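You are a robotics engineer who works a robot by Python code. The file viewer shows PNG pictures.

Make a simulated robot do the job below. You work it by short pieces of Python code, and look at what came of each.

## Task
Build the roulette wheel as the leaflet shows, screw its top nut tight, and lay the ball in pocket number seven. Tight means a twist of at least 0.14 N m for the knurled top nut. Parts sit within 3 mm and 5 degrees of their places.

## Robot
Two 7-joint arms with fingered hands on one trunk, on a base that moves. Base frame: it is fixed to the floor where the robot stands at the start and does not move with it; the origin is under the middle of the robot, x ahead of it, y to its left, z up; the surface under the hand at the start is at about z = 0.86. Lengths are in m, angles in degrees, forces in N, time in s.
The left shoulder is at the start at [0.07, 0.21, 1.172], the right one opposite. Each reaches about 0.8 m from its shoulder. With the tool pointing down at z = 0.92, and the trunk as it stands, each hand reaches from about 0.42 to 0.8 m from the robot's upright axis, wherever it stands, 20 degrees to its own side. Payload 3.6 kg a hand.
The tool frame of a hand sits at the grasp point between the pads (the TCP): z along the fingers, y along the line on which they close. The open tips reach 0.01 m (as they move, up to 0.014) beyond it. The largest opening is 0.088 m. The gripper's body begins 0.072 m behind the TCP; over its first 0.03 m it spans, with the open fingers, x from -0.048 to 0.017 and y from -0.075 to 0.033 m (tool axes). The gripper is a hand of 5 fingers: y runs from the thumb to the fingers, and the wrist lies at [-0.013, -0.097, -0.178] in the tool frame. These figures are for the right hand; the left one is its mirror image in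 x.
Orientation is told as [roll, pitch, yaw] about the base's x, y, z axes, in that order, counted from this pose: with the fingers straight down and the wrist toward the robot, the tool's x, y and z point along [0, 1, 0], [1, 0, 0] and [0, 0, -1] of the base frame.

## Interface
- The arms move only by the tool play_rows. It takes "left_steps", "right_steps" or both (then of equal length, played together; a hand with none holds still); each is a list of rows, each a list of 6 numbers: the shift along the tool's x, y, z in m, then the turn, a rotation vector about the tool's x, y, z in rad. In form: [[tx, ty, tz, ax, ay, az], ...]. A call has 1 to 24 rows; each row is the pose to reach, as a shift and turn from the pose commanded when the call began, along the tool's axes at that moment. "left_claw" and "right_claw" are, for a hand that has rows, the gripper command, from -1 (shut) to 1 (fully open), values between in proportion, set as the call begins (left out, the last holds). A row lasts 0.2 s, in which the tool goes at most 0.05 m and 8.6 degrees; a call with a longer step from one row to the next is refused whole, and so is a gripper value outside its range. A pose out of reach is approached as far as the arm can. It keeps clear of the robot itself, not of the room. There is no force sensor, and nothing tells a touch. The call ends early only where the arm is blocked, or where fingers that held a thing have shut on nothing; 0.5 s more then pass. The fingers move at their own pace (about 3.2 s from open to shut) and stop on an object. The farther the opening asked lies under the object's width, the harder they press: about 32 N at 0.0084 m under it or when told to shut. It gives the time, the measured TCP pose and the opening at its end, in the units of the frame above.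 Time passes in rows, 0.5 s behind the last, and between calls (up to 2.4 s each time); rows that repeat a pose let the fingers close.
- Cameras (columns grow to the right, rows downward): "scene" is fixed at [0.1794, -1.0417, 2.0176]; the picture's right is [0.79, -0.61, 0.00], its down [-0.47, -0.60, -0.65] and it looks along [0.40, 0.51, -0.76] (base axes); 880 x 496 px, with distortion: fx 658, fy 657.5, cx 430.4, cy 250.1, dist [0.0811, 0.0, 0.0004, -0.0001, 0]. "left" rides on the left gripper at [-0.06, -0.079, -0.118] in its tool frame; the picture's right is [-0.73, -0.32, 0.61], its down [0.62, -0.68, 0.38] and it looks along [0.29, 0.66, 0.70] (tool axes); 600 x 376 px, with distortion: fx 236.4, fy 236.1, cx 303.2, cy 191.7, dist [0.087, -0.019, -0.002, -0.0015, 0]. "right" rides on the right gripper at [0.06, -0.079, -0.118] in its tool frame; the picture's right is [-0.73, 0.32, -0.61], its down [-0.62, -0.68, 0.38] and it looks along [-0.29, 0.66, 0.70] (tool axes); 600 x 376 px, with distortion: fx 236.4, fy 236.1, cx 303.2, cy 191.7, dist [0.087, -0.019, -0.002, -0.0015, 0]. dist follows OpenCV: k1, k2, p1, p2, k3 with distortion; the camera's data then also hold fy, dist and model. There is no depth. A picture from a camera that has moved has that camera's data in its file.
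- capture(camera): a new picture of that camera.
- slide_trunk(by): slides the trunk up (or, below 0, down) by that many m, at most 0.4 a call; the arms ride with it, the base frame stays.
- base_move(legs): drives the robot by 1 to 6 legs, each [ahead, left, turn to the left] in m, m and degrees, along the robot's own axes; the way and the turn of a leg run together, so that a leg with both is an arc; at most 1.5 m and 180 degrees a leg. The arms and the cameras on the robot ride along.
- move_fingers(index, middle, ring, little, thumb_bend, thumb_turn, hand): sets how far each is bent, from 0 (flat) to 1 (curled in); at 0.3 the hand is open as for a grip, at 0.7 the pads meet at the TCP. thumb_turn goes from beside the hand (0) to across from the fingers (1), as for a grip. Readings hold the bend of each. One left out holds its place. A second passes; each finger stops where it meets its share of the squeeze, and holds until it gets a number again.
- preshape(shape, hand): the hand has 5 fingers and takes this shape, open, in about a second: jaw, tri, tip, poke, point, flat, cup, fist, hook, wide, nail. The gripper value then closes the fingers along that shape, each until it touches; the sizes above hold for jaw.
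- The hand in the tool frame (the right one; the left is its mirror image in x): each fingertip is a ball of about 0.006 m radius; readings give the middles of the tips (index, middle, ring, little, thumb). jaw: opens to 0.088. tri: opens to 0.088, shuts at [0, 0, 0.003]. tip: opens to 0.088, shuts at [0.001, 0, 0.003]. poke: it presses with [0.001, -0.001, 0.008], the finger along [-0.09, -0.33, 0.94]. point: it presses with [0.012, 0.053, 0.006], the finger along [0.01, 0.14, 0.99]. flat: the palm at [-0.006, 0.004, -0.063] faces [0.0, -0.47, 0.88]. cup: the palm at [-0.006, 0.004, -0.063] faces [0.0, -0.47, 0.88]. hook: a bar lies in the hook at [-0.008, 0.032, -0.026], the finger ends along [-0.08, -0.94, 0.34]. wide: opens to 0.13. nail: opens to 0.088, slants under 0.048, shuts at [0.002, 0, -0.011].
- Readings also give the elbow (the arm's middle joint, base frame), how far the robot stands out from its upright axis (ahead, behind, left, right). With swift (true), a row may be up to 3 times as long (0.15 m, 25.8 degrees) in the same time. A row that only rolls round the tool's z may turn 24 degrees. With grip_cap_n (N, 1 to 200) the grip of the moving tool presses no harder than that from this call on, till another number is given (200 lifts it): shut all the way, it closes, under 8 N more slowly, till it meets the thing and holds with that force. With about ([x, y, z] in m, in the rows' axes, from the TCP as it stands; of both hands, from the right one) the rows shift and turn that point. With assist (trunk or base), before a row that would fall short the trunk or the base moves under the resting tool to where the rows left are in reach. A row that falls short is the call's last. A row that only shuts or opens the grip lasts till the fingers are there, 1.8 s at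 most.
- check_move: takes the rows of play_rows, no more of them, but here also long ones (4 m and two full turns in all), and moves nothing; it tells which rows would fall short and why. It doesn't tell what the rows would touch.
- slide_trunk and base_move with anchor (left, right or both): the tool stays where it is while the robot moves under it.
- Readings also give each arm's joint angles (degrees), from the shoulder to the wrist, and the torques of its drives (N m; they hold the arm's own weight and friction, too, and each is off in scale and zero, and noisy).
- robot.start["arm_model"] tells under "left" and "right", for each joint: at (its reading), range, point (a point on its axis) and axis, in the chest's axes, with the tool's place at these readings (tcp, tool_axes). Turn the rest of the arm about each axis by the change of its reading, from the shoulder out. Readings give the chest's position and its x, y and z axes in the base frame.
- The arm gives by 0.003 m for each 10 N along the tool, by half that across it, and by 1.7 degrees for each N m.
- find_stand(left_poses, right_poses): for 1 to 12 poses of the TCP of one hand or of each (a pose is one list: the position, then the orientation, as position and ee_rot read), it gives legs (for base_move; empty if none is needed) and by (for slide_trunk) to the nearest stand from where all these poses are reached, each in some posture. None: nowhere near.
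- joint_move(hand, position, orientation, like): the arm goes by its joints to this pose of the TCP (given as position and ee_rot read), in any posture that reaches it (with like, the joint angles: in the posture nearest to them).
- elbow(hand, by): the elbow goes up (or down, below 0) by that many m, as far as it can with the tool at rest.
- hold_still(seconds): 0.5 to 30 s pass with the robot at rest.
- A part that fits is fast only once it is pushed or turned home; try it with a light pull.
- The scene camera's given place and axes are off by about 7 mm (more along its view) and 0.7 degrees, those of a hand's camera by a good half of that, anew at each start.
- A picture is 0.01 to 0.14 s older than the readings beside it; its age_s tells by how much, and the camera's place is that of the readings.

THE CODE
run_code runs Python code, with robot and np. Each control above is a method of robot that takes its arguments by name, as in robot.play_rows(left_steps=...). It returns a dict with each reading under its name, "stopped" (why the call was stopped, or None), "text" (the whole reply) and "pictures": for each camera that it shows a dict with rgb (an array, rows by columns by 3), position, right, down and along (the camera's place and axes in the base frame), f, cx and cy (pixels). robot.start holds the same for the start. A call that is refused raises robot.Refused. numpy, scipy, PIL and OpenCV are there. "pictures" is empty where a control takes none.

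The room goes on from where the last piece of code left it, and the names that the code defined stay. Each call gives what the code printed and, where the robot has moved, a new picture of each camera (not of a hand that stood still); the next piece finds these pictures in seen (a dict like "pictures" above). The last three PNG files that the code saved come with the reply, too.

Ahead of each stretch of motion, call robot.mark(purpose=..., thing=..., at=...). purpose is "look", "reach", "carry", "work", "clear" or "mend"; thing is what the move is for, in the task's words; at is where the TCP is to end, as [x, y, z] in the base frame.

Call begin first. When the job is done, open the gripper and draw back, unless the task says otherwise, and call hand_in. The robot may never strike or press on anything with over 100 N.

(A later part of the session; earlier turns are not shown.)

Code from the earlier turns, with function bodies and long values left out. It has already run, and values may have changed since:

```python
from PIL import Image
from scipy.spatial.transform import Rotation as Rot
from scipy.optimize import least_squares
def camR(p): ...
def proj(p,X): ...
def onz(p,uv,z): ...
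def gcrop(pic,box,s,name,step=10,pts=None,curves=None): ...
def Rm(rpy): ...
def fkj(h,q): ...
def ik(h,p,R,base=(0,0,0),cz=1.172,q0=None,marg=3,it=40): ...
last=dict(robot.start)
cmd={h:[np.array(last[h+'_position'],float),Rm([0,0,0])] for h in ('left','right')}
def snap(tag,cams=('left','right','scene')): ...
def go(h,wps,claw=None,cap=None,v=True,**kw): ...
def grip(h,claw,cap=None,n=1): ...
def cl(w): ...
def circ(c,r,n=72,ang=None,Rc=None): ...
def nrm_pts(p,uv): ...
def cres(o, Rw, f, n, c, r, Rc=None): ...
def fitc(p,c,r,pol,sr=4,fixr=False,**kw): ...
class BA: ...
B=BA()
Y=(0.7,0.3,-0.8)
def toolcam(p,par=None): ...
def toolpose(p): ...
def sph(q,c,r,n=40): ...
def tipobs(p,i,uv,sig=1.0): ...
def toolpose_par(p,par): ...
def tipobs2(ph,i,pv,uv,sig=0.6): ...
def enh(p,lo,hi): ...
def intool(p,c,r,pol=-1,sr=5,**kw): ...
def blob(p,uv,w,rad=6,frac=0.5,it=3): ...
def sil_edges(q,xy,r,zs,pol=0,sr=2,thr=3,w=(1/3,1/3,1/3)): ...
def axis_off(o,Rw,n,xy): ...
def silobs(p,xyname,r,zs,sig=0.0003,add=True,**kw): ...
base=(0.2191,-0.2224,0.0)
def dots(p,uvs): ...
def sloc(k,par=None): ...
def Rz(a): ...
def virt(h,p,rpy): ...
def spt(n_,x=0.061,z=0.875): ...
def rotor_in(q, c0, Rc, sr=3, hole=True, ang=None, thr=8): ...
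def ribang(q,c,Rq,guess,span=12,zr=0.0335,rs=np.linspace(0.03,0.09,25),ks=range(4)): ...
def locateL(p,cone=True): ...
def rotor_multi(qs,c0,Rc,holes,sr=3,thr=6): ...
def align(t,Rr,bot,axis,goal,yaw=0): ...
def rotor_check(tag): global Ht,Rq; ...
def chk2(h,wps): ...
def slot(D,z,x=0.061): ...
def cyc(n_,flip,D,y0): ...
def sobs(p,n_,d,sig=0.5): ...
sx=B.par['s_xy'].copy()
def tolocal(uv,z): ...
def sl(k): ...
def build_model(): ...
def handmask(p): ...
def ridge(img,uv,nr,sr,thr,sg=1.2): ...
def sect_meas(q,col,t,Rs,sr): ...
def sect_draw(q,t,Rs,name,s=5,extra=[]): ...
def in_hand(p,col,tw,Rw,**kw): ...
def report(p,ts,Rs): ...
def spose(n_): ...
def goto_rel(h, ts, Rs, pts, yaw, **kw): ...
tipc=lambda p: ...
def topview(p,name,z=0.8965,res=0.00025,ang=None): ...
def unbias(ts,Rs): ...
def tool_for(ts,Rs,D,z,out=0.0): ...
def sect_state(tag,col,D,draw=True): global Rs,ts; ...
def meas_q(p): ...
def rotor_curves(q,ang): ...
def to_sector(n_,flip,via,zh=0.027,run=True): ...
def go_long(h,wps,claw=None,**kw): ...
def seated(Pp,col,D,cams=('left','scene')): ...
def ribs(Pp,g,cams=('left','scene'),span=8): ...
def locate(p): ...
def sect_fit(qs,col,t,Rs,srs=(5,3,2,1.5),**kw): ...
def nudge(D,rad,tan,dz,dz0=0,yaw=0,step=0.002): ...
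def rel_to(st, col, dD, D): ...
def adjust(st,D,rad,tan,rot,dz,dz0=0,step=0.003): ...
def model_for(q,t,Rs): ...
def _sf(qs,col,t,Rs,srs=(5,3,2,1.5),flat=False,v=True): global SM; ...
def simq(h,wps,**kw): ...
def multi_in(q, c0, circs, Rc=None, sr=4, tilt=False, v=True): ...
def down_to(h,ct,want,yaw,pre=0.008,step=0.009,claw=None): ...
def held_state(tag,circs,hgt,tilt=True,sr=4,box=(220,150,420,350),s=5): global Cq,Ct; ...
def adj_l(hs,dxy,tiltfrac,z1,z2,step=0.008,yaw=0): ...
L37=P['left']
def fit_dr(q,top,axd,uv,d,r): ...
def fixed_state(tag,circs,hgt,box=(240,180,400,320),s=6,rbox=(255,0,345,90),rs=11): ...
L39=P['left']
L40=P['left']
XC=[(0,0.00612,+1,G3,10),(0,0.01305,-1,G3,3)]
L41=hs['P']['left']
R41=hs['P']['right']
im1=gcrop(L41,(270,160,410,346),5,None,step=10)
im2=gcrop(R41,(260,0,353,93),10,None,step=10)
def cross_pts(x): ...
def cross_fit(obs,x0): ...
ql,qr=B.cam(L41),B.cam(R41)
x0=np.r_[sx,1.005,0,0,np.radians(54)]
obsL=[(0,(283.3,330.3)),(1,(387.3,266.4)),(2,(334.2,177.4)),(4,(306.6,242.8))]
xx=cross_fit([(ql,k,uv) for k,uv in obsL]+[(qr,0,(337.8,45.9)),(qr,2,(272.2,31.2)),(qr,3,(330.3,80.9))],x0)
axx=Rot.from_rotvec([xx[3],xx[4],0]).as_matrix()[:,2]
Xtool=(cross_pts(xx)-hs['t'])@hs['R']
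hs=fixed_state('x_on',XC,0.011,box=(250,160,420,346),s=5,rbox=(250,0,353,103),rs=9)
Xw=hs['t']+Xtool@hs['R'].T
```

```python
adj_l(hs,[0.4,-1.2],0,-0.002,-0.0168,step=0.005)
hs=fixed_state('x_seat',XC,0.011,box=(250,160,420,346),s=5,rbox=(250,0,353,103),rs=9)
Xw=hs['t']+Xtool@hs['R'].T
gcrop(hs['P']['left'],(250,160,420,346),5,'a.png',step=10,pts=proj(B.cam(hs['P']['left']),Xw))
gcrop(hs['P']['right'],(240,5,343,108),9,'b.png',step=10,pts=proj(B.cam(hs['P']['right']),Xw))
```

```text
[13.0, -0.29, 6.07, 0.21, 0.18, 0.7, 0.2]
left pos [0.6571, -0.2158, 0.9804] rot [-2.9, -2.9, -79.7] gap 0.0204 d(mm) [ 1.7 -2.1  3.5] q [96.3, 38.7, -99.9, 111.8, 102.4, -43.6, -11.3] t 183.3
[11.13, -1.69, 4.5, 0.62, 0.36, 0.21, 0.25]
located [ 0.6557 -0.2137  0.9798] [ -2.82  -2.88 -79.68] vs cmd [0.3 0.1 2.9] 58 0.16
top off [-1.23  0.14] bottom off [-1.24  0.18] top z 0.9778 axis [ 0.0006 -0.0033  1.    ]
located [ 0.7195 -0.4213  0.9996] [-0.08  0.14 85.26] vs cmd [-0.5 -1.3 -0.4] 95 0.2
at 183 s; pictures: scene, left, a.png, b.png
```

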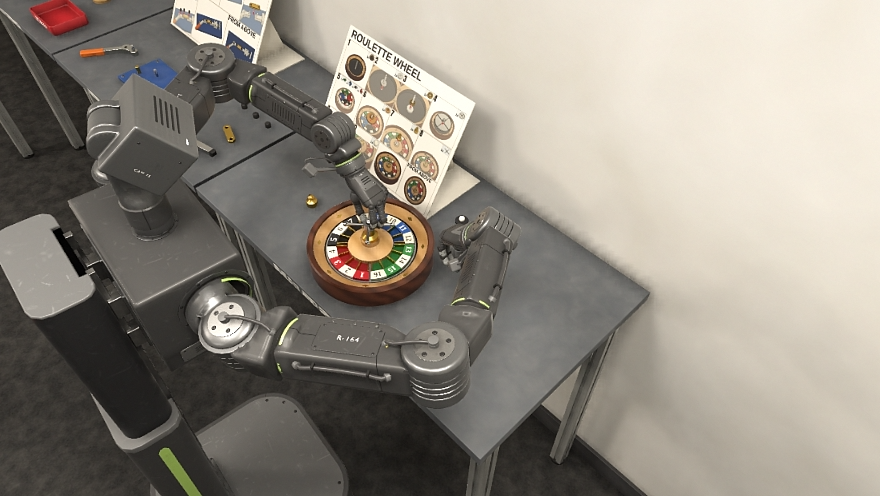

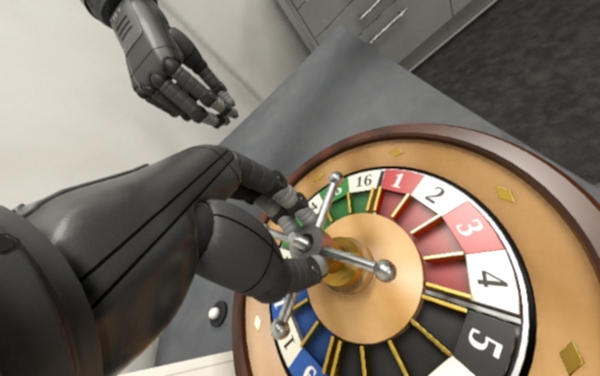

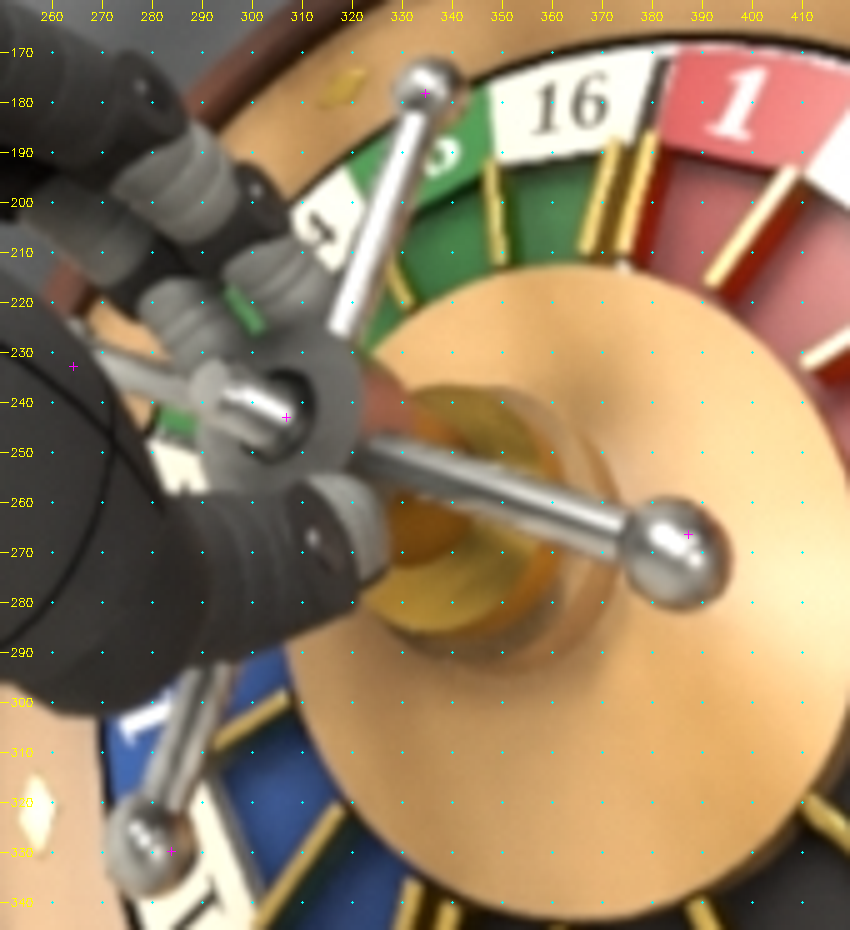

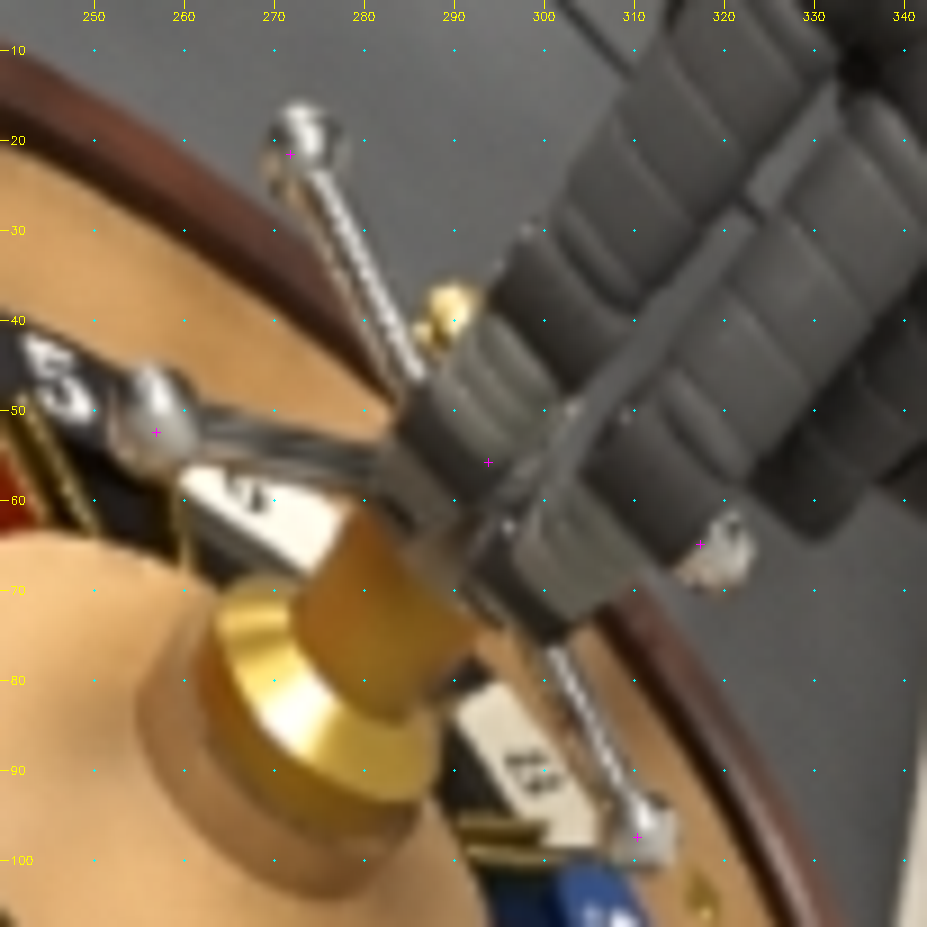

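```python
L42=hs['P']['left']; R42=hs['P']['right']; ql,qr=B.cam(L42),B.cam(R42)
xx=cross_fit([(ql,0,(279.6,329.3)),(ql,1,(384.8,270.2)),(ql,2,(335.3,177.3)),(ql,4,(304.6,242.3)),(qr,0,(319.0,65.6)),(qr,1,(273.4,21.7)),(qr,2,(256.7,51.0)),(qr,3,(310.0,96.1))],np.r_[sx,0.972,0,0,np.radians(54)])
ims=[gcrop(L39,(350,60,420,130),7,None,step=10),gcrop(L40,(335,45,405,115),7,None,step=10),gcrop(L37,(465,220,575,330),490/110,None,step=10)]
Image.fromarray(np.hstack([i[:489] for i in ims])).save('a.png')
```

```text
centre off [-0.81  0.31] z 0.9735 axis [-0.0093 -0.0013  1.    ] ang 51.7 res [-0.2 -0.6  0.1 -0.2 -0.1  0.6  0.5  0.4 -0.2 -0.2  0.1 -0.   0.3 -0.6  0.6  0.6]
at 183 s; pictures: a.png
```

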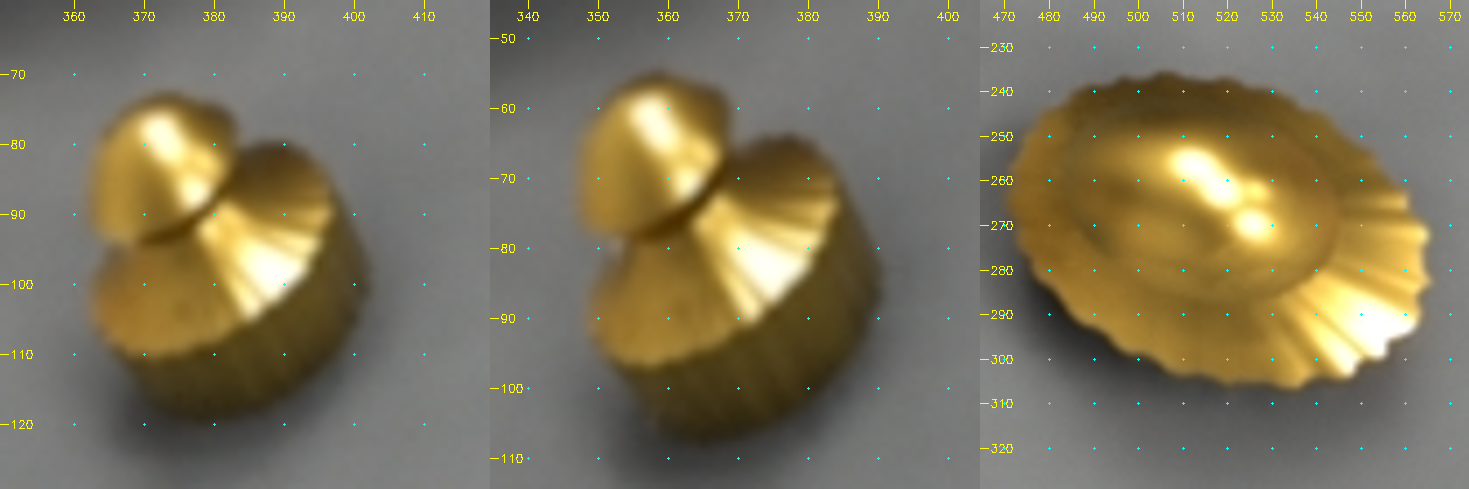

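```python
qa,qb,qc=B.cam(L37),B.cam(L40),B.cam(L39)
upA=np.array([(470.8,266),(475,251),(489,239.5),(506,236),(523,237.5),(538,243),(551,253),(560,264),(565,282),(562,292),(547,303),(535,306),(517,304),(499,299),(485,290),(474,277)])
upB=np.array([(348.3,89),(350,94.5),(356,96.7),(364,95.3),(372,91.3),(379,84.5),(383.5,76),(383.3,69),(379,64.3),(373,64)])
loB=np.array([(357,104.8),(365,107.3),(373,106),(381,101),(387,94),(390.3,86)])
finB=np.array([(348,77),(352,78.3),(358,77),(363,73.5),(367,68),(368.8,62)])
finA=np.array([(484,258),(492,246),(510,243),(528,248),(541,259),(545,270),(540,282),(523,287),(505,283),(490,272)])
def f(x):
    o=[]
    for q_,u,z,r in[(qa,upA,x[2],x[3]),(qb,upB,x[2],x[3]),(qb,loB,x[4],x[3]),(qb,finB,x[5],x[6]),(qa,finA,x[5],x[6])]:
        o.append(cres(q_['position'],camR(q_),q_['f'],nrm_pts(q_,u),np.r_[x[:2],z],r))
    return np.concatenate(o)
so=least_squares(f,[0.632,0.012,0.872,0.014,0.859,0.885,0.008],x_scale=1e-3); print(so.x,so.fun.std())
N=so.x.copy()
gcrop(L40,(335,45,405,115),12,'a.png',step=10,curves=[proj(qb,circ(np.r_[N[:2],z],r,36)) for z,r in[(N[2],N[3]),(N[4],N[3]),(N[5],N[6])]],pts=proj(qb,[np.r_[N[:2],z] for z in(0.89,0.895,0.9)]))
print([ (j['range']) for j in robot.start['arm_model']['left']['joints']] if 'joints' in robot.start['arm_model']['left'] else robot.start['arm_model']['left'])
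```

```text
[0.6373 0.0133 0.8729 0.0132 0.8608 0.8847 0.0078] 0.5930392761845001
{'at': [111.24, 22.63, -93.99, 93.21, 74.66, -80.94, 72.31], 'range': [[-66.0, 170.0], [-23.0, 147.0], [-147.0, 147.0], [2.0, 144.0], [-164.0, 164.0], [-81.0, 81.0], [-172.0, 172.0]], 'point': [[0.067, 0.1436, 0.0002], [0.067, 0.2115, 0.0001], [0.1461, 0.247, 0.031], [0.3418, 0.3029, 0.1054], [0.3985, 0.2249, 0.1207], [0.4647, 0.0386, 0.132], [0.498, 0.0386, 0.0882]], 'axis': [[0.0, -1.0, 0.001], [-0.3647, 0.001, 0.9311], [-0.8594, -0.3852, -0.3362], [0.3388, 0.0633, -0.9387], [-0.3342, 0.9408, -0.0572], [-0.7585, -0.3045, -0.5761], [-0.6051, 0.0009, 0.7962]], 'slides': [False, False, False, False, False, False, False], 'tcp': [0.5623, 0.0258, -0.0454], 'tool_axes': [[0.0, 1.0, -0.0011], [1.0, 0.0, 0.0041], [0.0041, -0.0011, -1.0]]}
at 183 s; pictures: a.png
```

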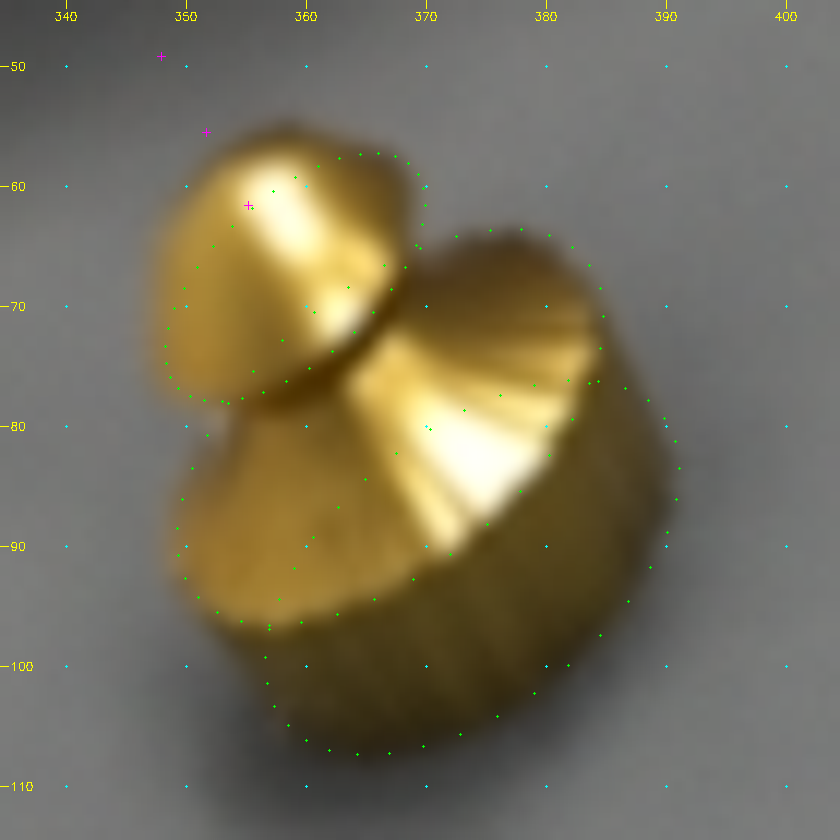

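```python
S_=np.r_[sx,1.0]; Nn=np.r_[N[:2],0.873]
for y0 in(0,20):
    print(y0,chk2('left',[(S_+[0,0,0.03],-80),(Nn+[0,0,0.05],y0),(Nn,y0),(Nn+[0,0,0.1],y0),(S_+[0,0,0.03],40)]+[(S_,y) for y in(60,80,100)]))
print(chk2('left',[(S_+[0,0,0.03],-80)]+[(S_,y) for y in(-100,-120,-140,-150,-160,-170,-180)]))
qq=np.array(last['left_joint angles'])
for y in range(-80,-181,-10):
    qq,e=ik('left',S_,Rm([0,0,y]),base,last['chest position'][2],qq,marg=0.5); print(y,qq.round(0),round(e,1),(fkj('left',qq)[3][3]+[base[0],base[1],last['chest position'][2]]).round(2))
qq=np.array(last['left_joint angles'])
for y in range(-80,101,10):
    qq,e=ik('left',S_,Rm([0,0,y]),base,last['chest position'][2],qq,marg=0.5); print(y,qq.round(0),round(e,1),(fkj('left',qq)[3][3]+[base[0],base[1],last['chest position'][2]]).round(2))
print(last['chest position'])
```

```text
0 left hand would fall short: row 8 (row 8: the arm would meet the robot's body; short by 0.0 m and 12.0 degrees; the last pose is in reach with the trunk moved by 0.05 m; with assist the robot looks for a place from which the rows are in reach)
20 left hand would fall short: row 8 (row 8: the arm would meet the robot's body; short by 0.0 m and 13.0 degrees; the last pose is in reach with the trunk moved by 0.05 m; with assist the robot looks for a place from which the rows are in reach)
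left hand would fall short: row 7, 8 (row 7: joint 5, 6 at its end (1 is at the shoulder); short by 0.002 m and 6.0 degrees; the last pose is in reach with the trunk moved by 0.1 m; with assist the robot looks for a place from which the rows are in reach)
-80 [ 100.   38. -100.  112.  101.  -47.   -9.] 0.0 [0.54 0.15 1.21]
-90 [ 97.  37. -97. 108. 110. -51. -25.] 0.1 [0.55 0.15 1.2 ]
-100 [ 95.  35. -94. 104. 116. -57. -38.] 0.1 [0.55 0.14 1.19]
-110 [ 93.  32. -92.  99. 120. -63. -50.] 0.0 [0.56 0.13 1.18]
-120 [ 92.  30. -91.  95. 124. -70. -61.] 0.0 [0.57 0.12 1.18]
-130 [ 91.  27. -90.  90. 126. -77. -70.] 0.0 [0.57 0.1  1.17]
-140 [ 95.  23. -95.  86. 131. -80. -82.] 0.1 [0.58 0.08 1.19]
-150 [ 104.   18. -109.   82.  143.  -80.  -97.] 0.1 [0.58 0.06 1.23]
-160 [ 115.    9. -127.   78.  159.  -80. -117.] 0.2 [0.57 0.01 1.28]
-170 [ 119.    4. -134.   79.  164.  -80. -128.] 9.0 [ 0.56 -0.01  1.3 ]
-180 [ 122.    1. -137.   80.  164.  -80. -137.] 17.9 [ 0.56 -0.02  1.31]
-80 [ 100.   38. -100.  112.  101.  -47.   -9.] 0.0 [0.54 0.15 1.21]
-70 [ 103.   38. -104.  116.   92.  -44.    9.] 0.0 [0.54 0.16 1.22]
-60 [ 106.   37. -106.  119.   82.  -44.   28.] 0.0 [0.54 0.15 1.23]
-50 [ 107.   36. -107.  122.   73.  -48.   45.] 0.2 [0.54 0.15 1.24]
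-40 [ 108.   35. -107.  124.   66.  -54.   60.] 0.1 [0.54 0.14 1.24]
-30 [ 108.   32. -106.  125.   62.  -61.   73.] 0.0 [0.55 0.13 1.24]
-20 [ 108.   30. -106.  126.   61.  -68.   85.] 0.0 [0.56 0.12 1.25]
-10 [ 108.   26. -106.  125.   61.  -75.   96.] 0.0 [0.56 0.1  1.25]
0 [ 110.   23. -107.  124.   63.  -80.  106.] 0.0 [0.57 0.08 1.26]
10 [ 116.   17. -112.  122.   69.  -80.  117.] 0.1 [0.56 0.05 1.29]
20 [ 120.   12. -116.  119.   76.  -80.  126.] 0.0 [0.56 0.03 1.31]
30 [ 124.    7. -119.  115.   84.  -80.  134.] 0.0 [0.55 0.   1.33]
40 [ 126.    3. -121.  111.   91.  -80.  140.] 0.0 [ 0.54 -0.02  1.34]
50 [ 128.   -2. -124.  107.  100.  -80.  145.] 0.0 [ 0.54 -0.04  1.34]
60 [ 130.   -6. -127.  103.  108.  -80.  149.] 0.1 [ 0.53 -0.06  1.35]
70 [ 132.   -9. -131.   98.  117.  -80.  152.] 0.1 [ 0.52 -0.08  1.35]
80 [ 133.  -13. -135.   94.  126.  -80.  154.] 0.1 [ 0.51 -0.1   1.35]
90 [ 135.  -18. -140.   89.  137.  -80.  155.] 0.0 [ 0.5  -0.12  1.35]
100 [ 136.  -22. -146.   85.  149.  -80.  156.] 1.2 [ 0.49 -0.14  1.35]
[0.2185, -0.2215, 1.1666]
at 183 s; pictures: scene
```

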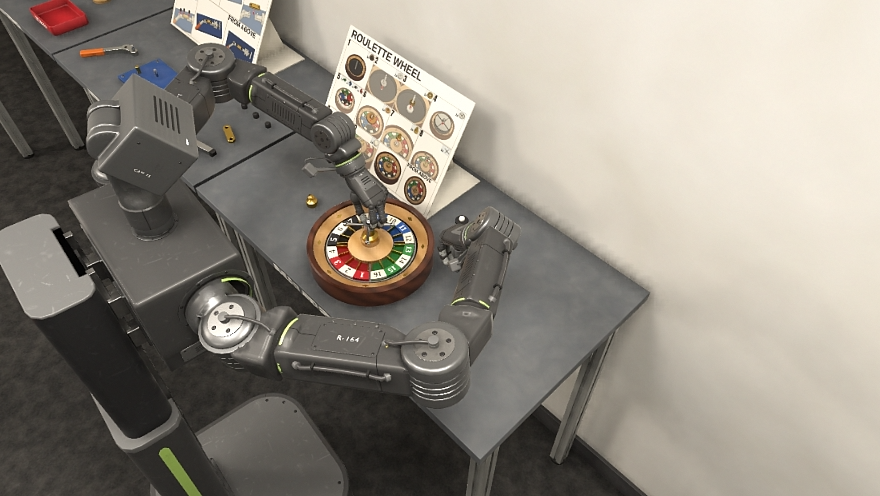

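```python
p0=hs['t'].copy()
robot.mark(purpose='clear',thing='cross handle',at=[p0[0],p0[1],1.02])
grip('left',cl(0.042))
robot.mark(purpose='reach',thing='top nut',at=[N[0],N[1],0.872])
g=np.r_[N[:2],0.897]
go_long('left',[(cmd['left'][0]+[0,0,0.048],None),(np.r_[p0[:2]*0.3+g[:2]*0.7,1.0],Rm([0,0,-35])),(g+[0,0,0.03],Rm([0,0,-15])),(g,None)],step=0.035,astep=8.4)
P=snap('n_hover'); L43=P['left']; R43=P['right']
gcrop(L43,(260,190,380,310),8,'a.png',step=10)
gcrop(R43,(240,5,343,108),9,'b.png',step=10)
```

```text
left pos [0.6549, -0.2136, 0.9794] rot [-2.9, -2.8, -79.7] gap 0.0417 d(mm) [-0.5  0.1  2.5] q [96.1, 38.7, -100.0, 111.9, 102.2, -43.5, -11.3] t 184.6
12 every row is in reach
left pos [0.6376, 0.0145, 0.8994] rot [-0.3, -0.1, -15.0] gap 0.0418 d(mm) [0.3 1.2 2.4] q [96.9, 75.9, -117.8, 135.3, 42.5, -51.2, 61.8] t 187.6
at 188 s; pictures: scene, left, a.png, b.png
```

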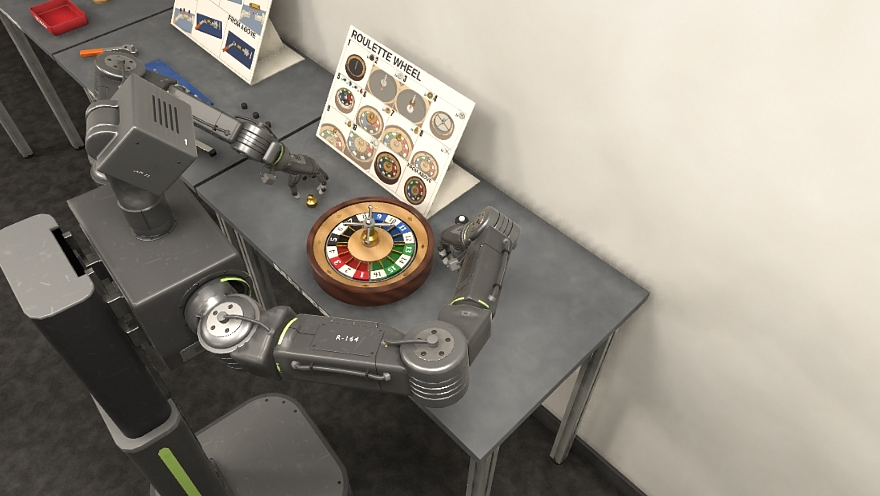

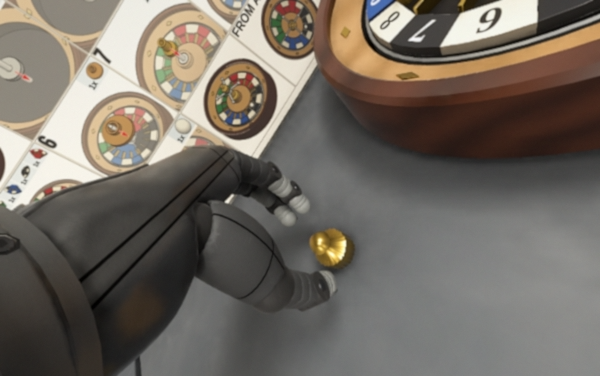

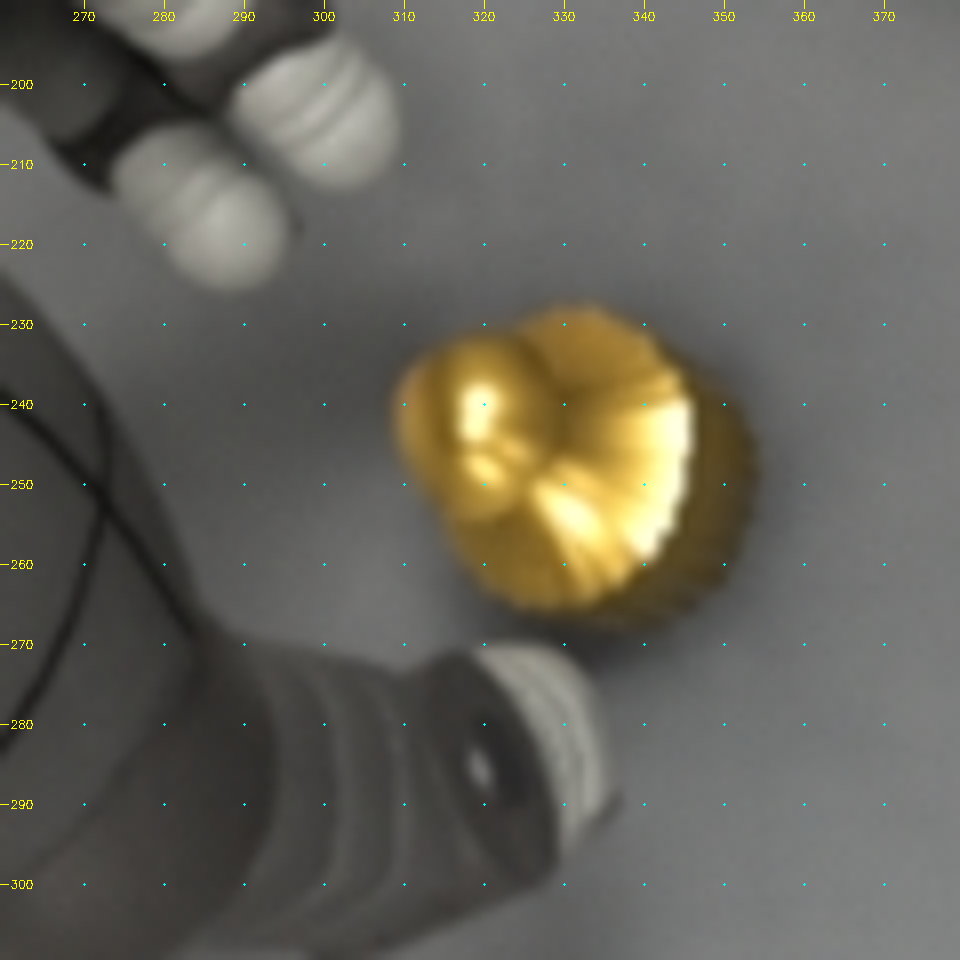

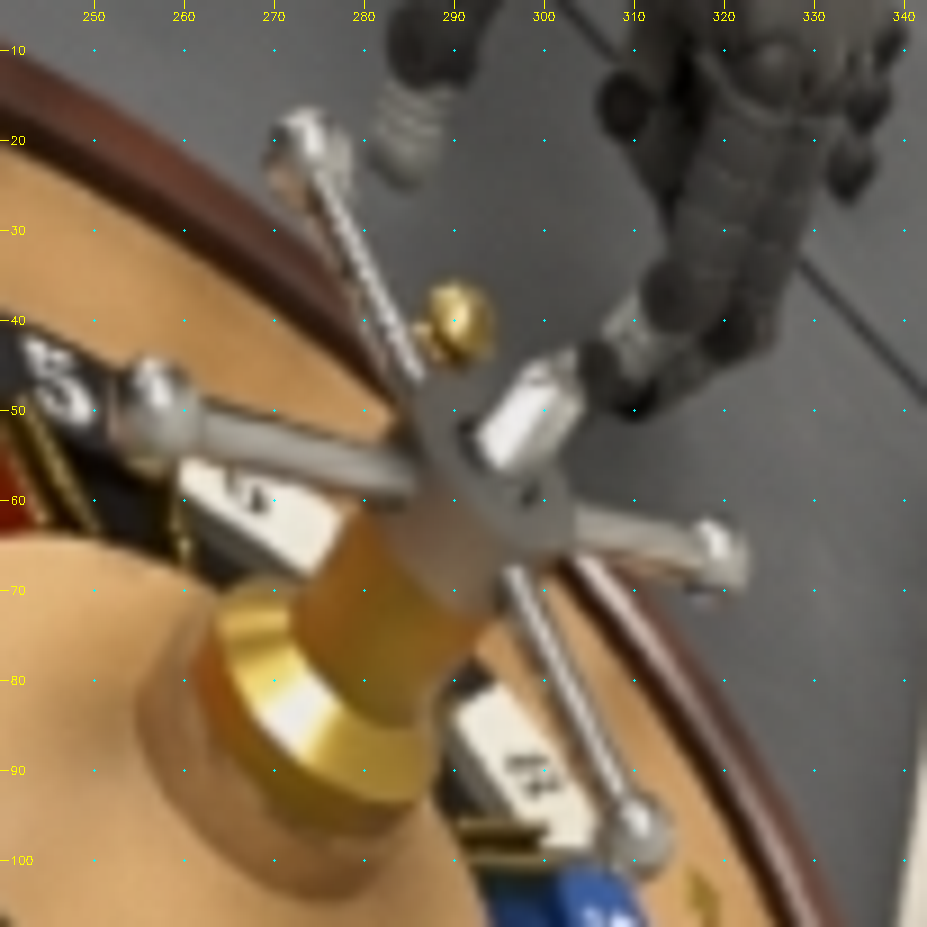

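```python
print(toolpose(L43)[0])
try:
    t43,R43m=locate(L43)
except Exception as e:
    print('locate failed',e); t43,R43m=toolpose(L43)
q43=toolcam(L43); print(R43m.T@(np.r_[N[:2],0.872]-t43))
for d in(0.024,0.026,0.028):
    c=onz(q43,(330,246.5),d)[0]; c2,r2,uv2,s2=fitc(q43,c,0.0131,-1,2,w=Y,thr=4); print(d,(c2*1000).round(2),round(r2*1000,2),len(uv2),s2.round(2))
c=onz(q43,(330,246.5),0.026)[0]; cn,r2,uv2,s2=fitc(q43,c,0.0131,-1,2,w=Y,thr=4)
gcrop(L43,(295,215,365,285),14,'a.png',step=10,curves=[uv2,proj(q43,circ(cn+[0,0,0.012],r2,48)),proj(q43,circ(cn-[0,0,0.0118],0.0078,32))])
```

```text
[0.6366 0.0152 0.8985]
located [0.6364 0.0149 0.899 ] [ -0.34   0.07 -15.09] vs cmd [-0.8  1.6  2. ] 33 0.07
[-0.0011  0.0012  0.027 ]
0.024 [-2.61 -0.11 24.  ] 12.85 48 0.2
0.026 [-1.77  0.99 26.  ] 13.03 48 0.2
0.028 [-0.93  2.1  28.  ] 13.21 48 0.2
at 188 s; pictures: a.png
```

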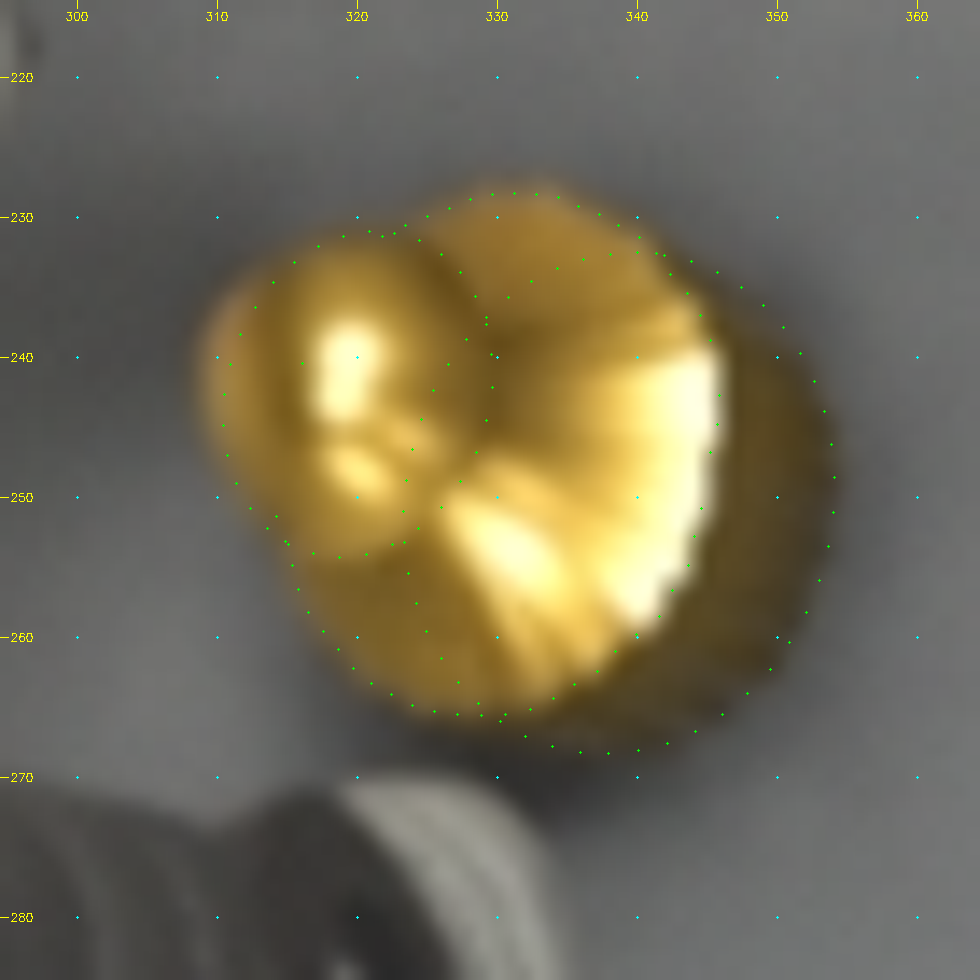

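```python
cn=np.array([-0.00135,0.00155,0.027])
cmd['left']=[t43.copy(),R43m.copy()]
down_to('left',cn,[0.0018,-0.0005,0.0008],-15,pre=0.010)
grip('left',-1,cap=10)
P=snap('n_grip',['left']); L44=P['left']
NC=[(0,0.0131,-1,Y,4)]
Ct,Cq,uv=multi_in(toolcam(L44),np.array([0.0018,-0.0005,0.001]),NC,sr=4)
gcrop(L44,(260,195,350,285),11,'a.png',step=10,curves=[uv,proj(toolcam(L44),circ(Ct+[0,0,0.012],0.0131,36)),proj(toolcam(L44),circ(Ct-[0,0,0.0118],0.0078,36))])
print(last['left_joint torques'])
```

```text
[7.31, -1.8, 4.62, 1.18, -0.27, 0.31, 0.25]
left pos [0.6399, 0.0095, 0.8732] rot [0.2, -0.2, -15.2] gap 0.0418 d(mm) [ 2.4 -1.6  0.4] q [92.1, 73.3, -118.4, 133.3, 35.6, -49.7, 66.2] t 189.2
[7.59, -1.26, 4.81, 1.38, -0.25, 0.33, 0.29]
left pos [0.64, 0.0094, 0.8732] rot [0.2, -0.2, -15.2] gap 0.0165 d(mm) [ 2.5 -1.7  0.4] q [92.0, 73.2, -118.3, 133.3, 35.5, -49.7, 66.2] t 191.3
top (mm) [ 0.23 -2.91 -1.17] axis [-0. -0. -1.] [11] 8 0.23
[7.99, -0.59, 4.81, 1.64, -0.16, 0.19, 0.22]
at 191 s; pictures: scene, left, a.png
```

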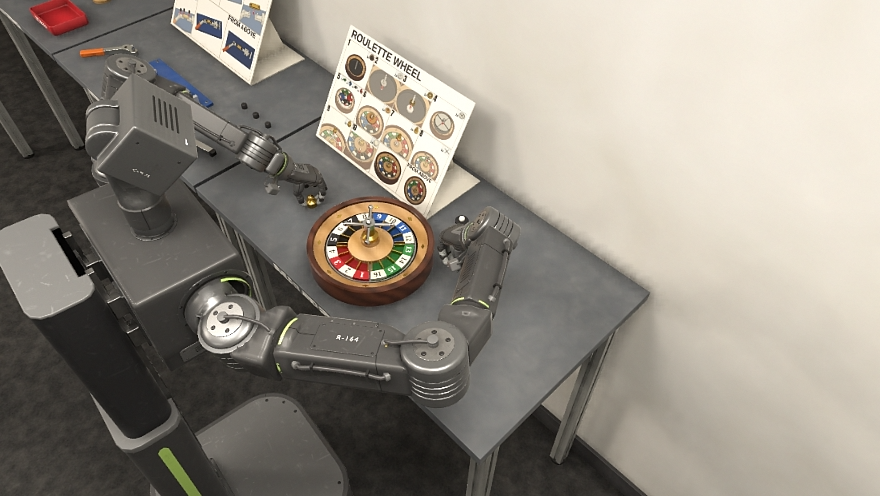

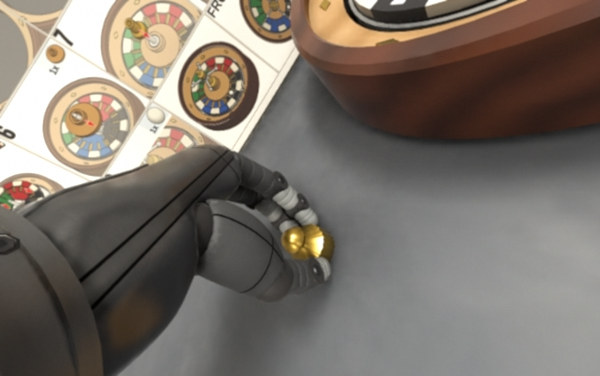

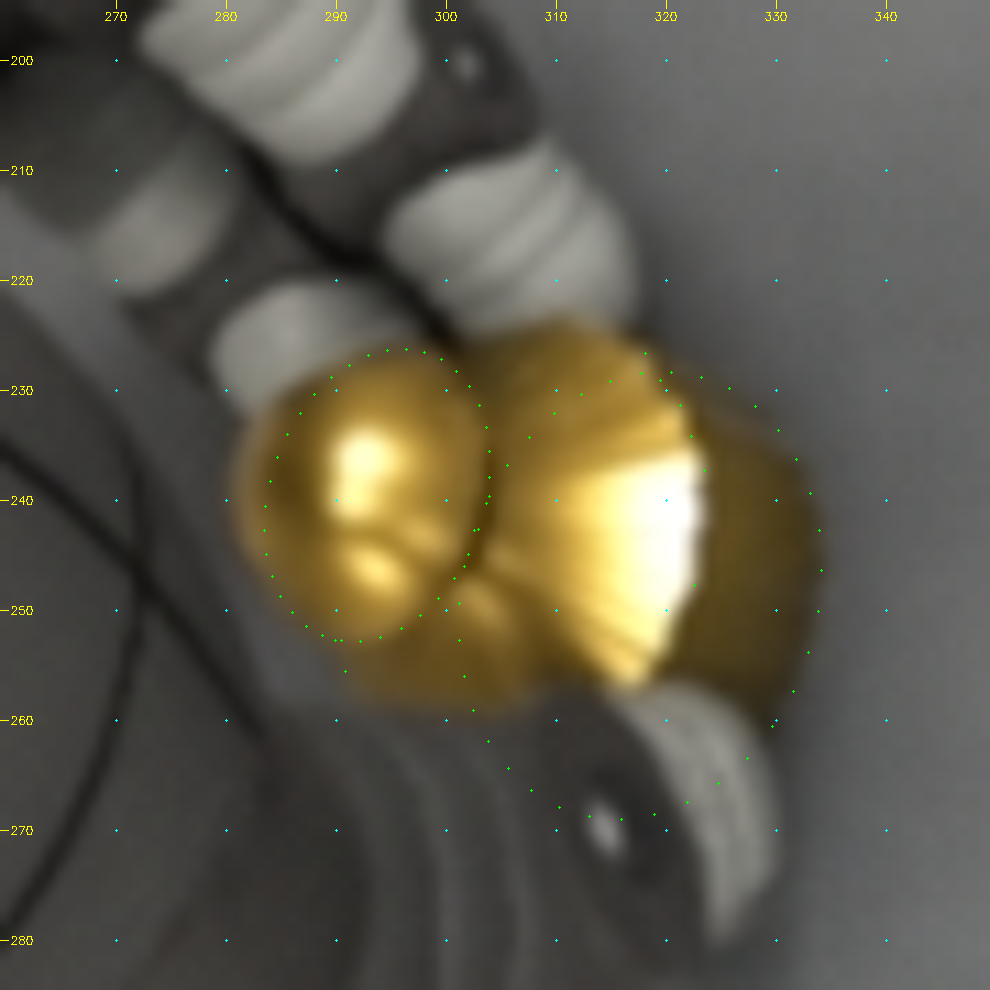

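```python
t44,R44m=locate(L44); q44=toolcam(L44)
uvc=proj(q44,[Ct])[0]; Ct=onz(q44,uvc,0.0008)[0]; print(uvc,Ct,t44[2]-0.872)
Y0=40
Rg=Rm([0,0,Y0]); g=np.r_[sx,0.9924+0.012+0.005]-Rg@Ct; print(g)
p0=cmd['left'][0].copy()
robot.mark(purpose='carry',thing='top nut',at=[g[0],g[1],1.003])
go_long('left',[(p0+[0,0,0.012],None),(p0+[0,0,0.05],None),(np.r_[p0[:2]*0.7+g[:2]*0.3,1.015],Rm([0,0,5])),(g+[0,0,0.018],Rg),(g,None)],step=0.03)
P=snap('n_over'); L45=P['left']; R45=P['right']
t45,R45m=locate(L45); locate(R45); top=t45+R45m@Ct; print((top[:2]-sx)*1000,top[2])
NR=[(0,0.0131),(0.012,0.0131),(-0.0118,0.0078)]
gcrop(L45,(260,195,360,295),10,'a.png',step=10,curves=[proj(toolcam(L45),circ(Ct+[0,0,d],r,36)) for d,r in NR])
gcrop(R45,(270,0,350,80),12,'b.png',step=10,curves=[proj(B.cam(R45),circ(top-[0,0,d],r,36)) for d,r in NR])
```

```text
located [0.6376 0.0112 0.8727] [  0.17  -0.09 -15.05] vs cmd [ 0.1  0.1 -0.1] 21 0.08
[305.7315 243.7292] [ 0.0013 -0.0016  0.0008] 0.000717965786358743
[ 0.6598 -0.2129  1.0102]
13 every row is in reach
left pos [0.6599, -0.2169, 1.0085] rot [-0.1, -0.3, 40.0] gap 0.0165 d(mm) [ 0.1 -4.  -1.7] q [132.6, -1.3, -125.2, 110.6, 96.8, -74.6, 138.5] t 194.4
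located [ 0.6605 -0.2158  1.0078] [-0.1  -0.3  40.11] vs cmd [ 0.7 -2.9 -2.4] 67 0.17
located [ 0.7198 -0.4213  0.9991] [ 0.01  0.14 85.24] vs cmd [-0.2 -1.3 -0.9] 93 0.2
[ 0.7169 -2.9347] 1.0070363525766188
at 194 s; pictures: scene, left, a.png, b.png
```

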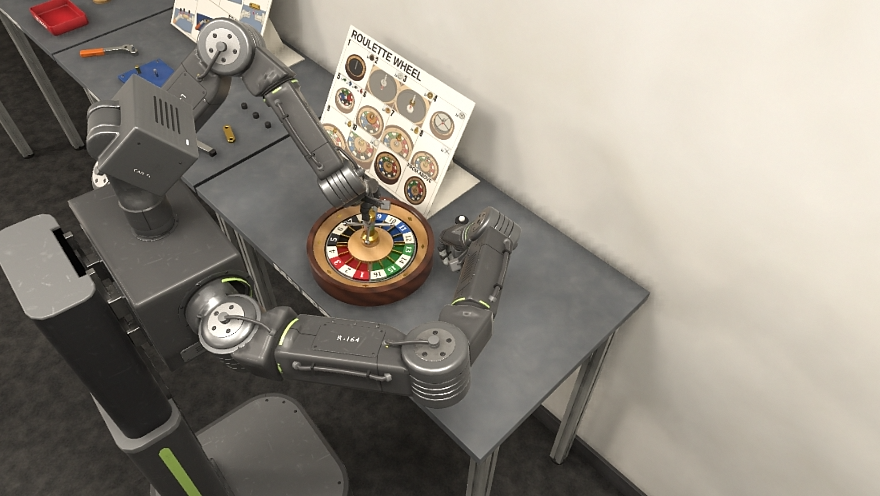

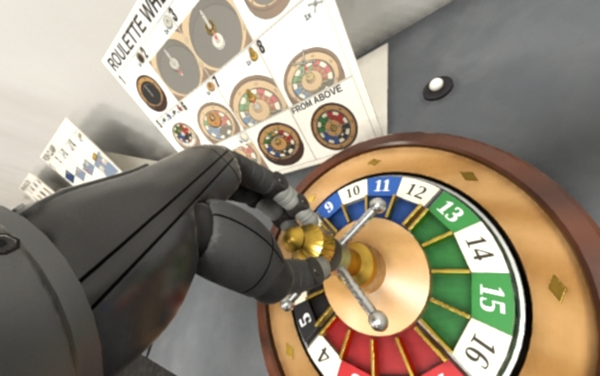

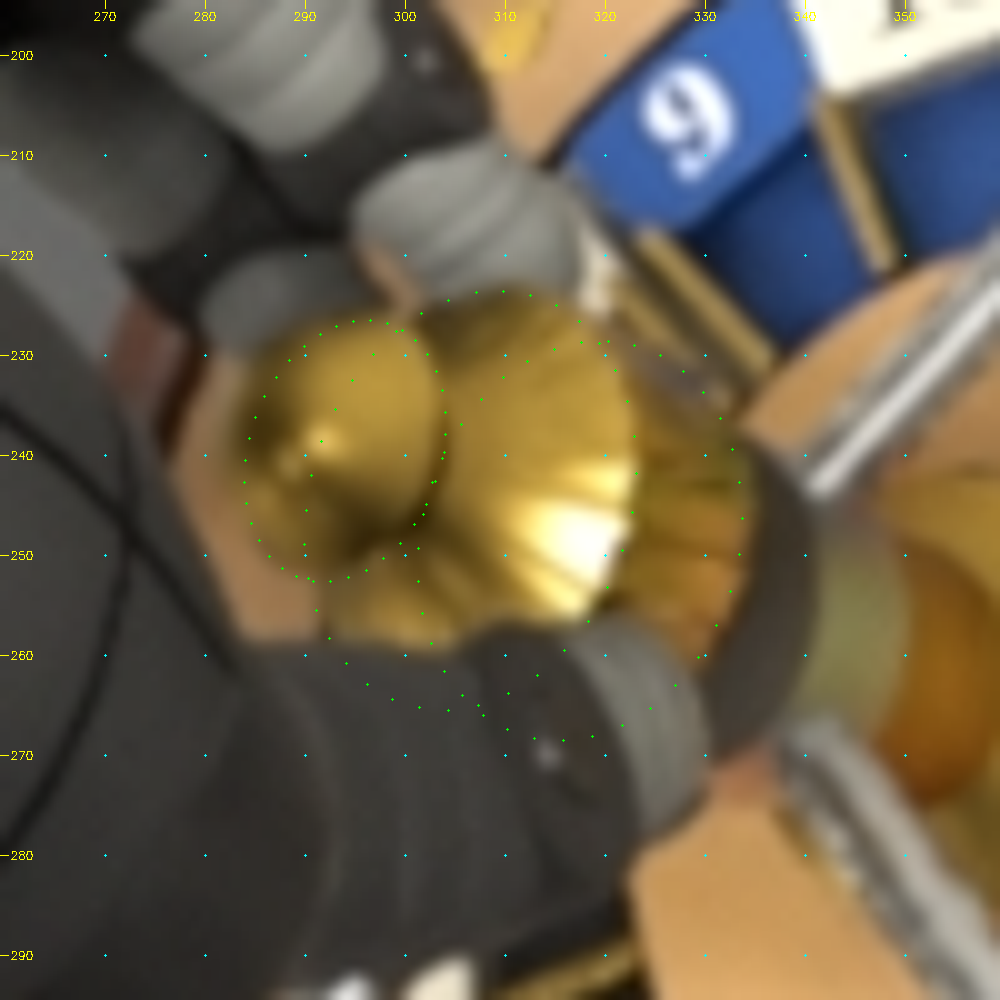

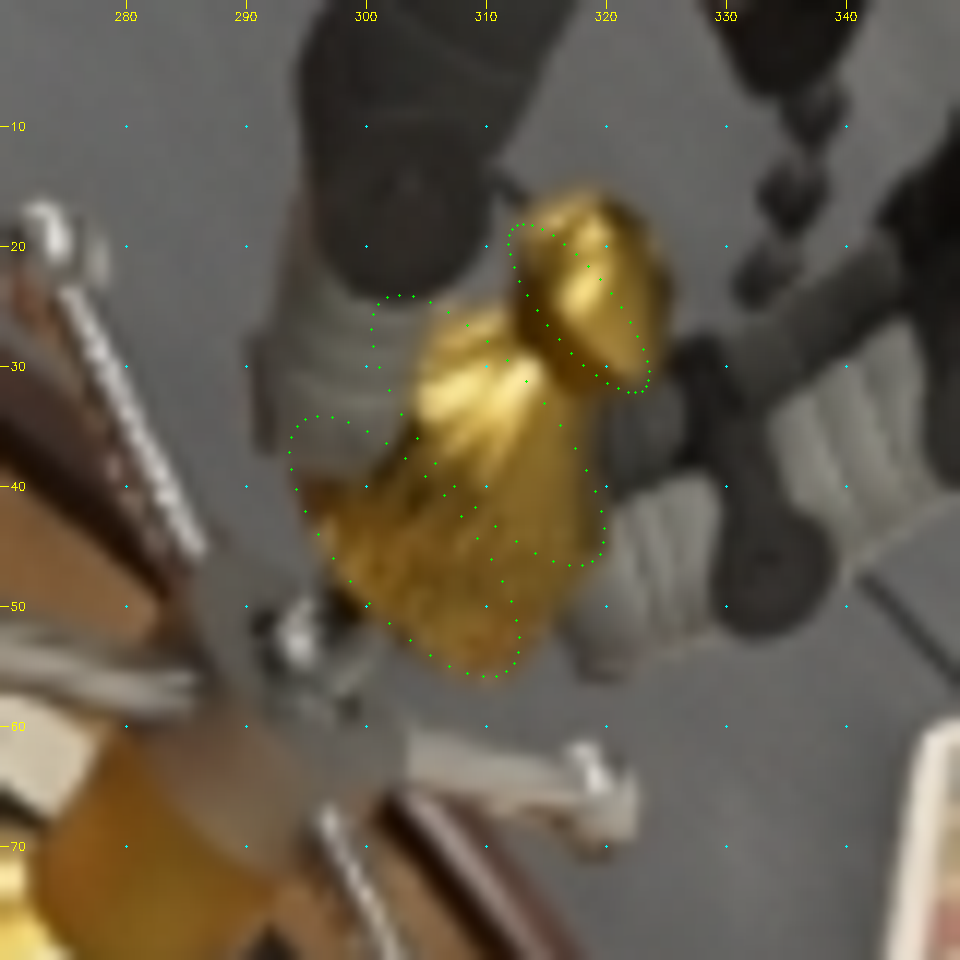

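```python
def nut_state(tag,show=True):
    Pp=snap(tag); Lp,Rp=Pp['left'],Pp['right']
    t,Rr=locate(Lp); tr,Rrr=locate(Rp); top=t+Rr@Ct
    print('nut (if fixed in hand) off',((top[:2]-sx)*1000).round(2),'knurl top z',top[2].round(4),'torques',last['left_joint torques'])
    if show:
        fix=[proj(B.cam(Lp),circ(np.r_[sx,z],r,36)) for z,r in[(0.979,0.013),(0.967,0.013)]]
        im1=gcrop(Lp,(270,205,360,295),9,None,step=10,curves=[proj(toolcam(Lp),circ(Ct+[0,0,d],r,36)) for d,r in NR],pts=np.concatenate(fix)[::3])
        im2=gcrop(Rp,(270,0,351,81),10,None,step=10,curves=[proj(B.cam(Rp),circ(top-[0,0,d],r,36)) for d,r in NR])
        Image.fromarray(np.hstack([im1,im2])).save('a.png')
    return dict(P=Pp,t=t,R=Rr,top=top,bot=top-[0,0,0.012],ax=np.array([0,0,1.]))
go('left',[(cmd['left'][0]+[-0.0007,0.0025,-0.0015],None)],nmin=2)
hs=nut_state('n_c1')
```

```text
left pos [0.6607, -0.215, 1.0068] rot [-0.2, -0.4, 39.9] gap 0.0164 d(mm) [ 1.6 -4.6 -1.9] q [132.5, -0.9, -125.4, 111.1, 96.4, -74.4, 138.6] t 195.1
located [ 0.6601 -0.2138  1.0067] [-0.12 -0.34 40.  ] vs cmd [ 1.1 -3.4 -2. ] 67 0.16
located [ 0.7196 -0.4217  0.9992] [ 0.    0.12 85.23] vs cmd [-0.4 -1.7 -0.8] 94 0.21
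nut (if fixed in hand) off [ 0.39 -0.93] knurl top z 1.0058 torques [12.37, 2.86, 2.96, -2.18, -0.27, -0.28, 0.25]
at 195 s; pictures: scene, a.png
```

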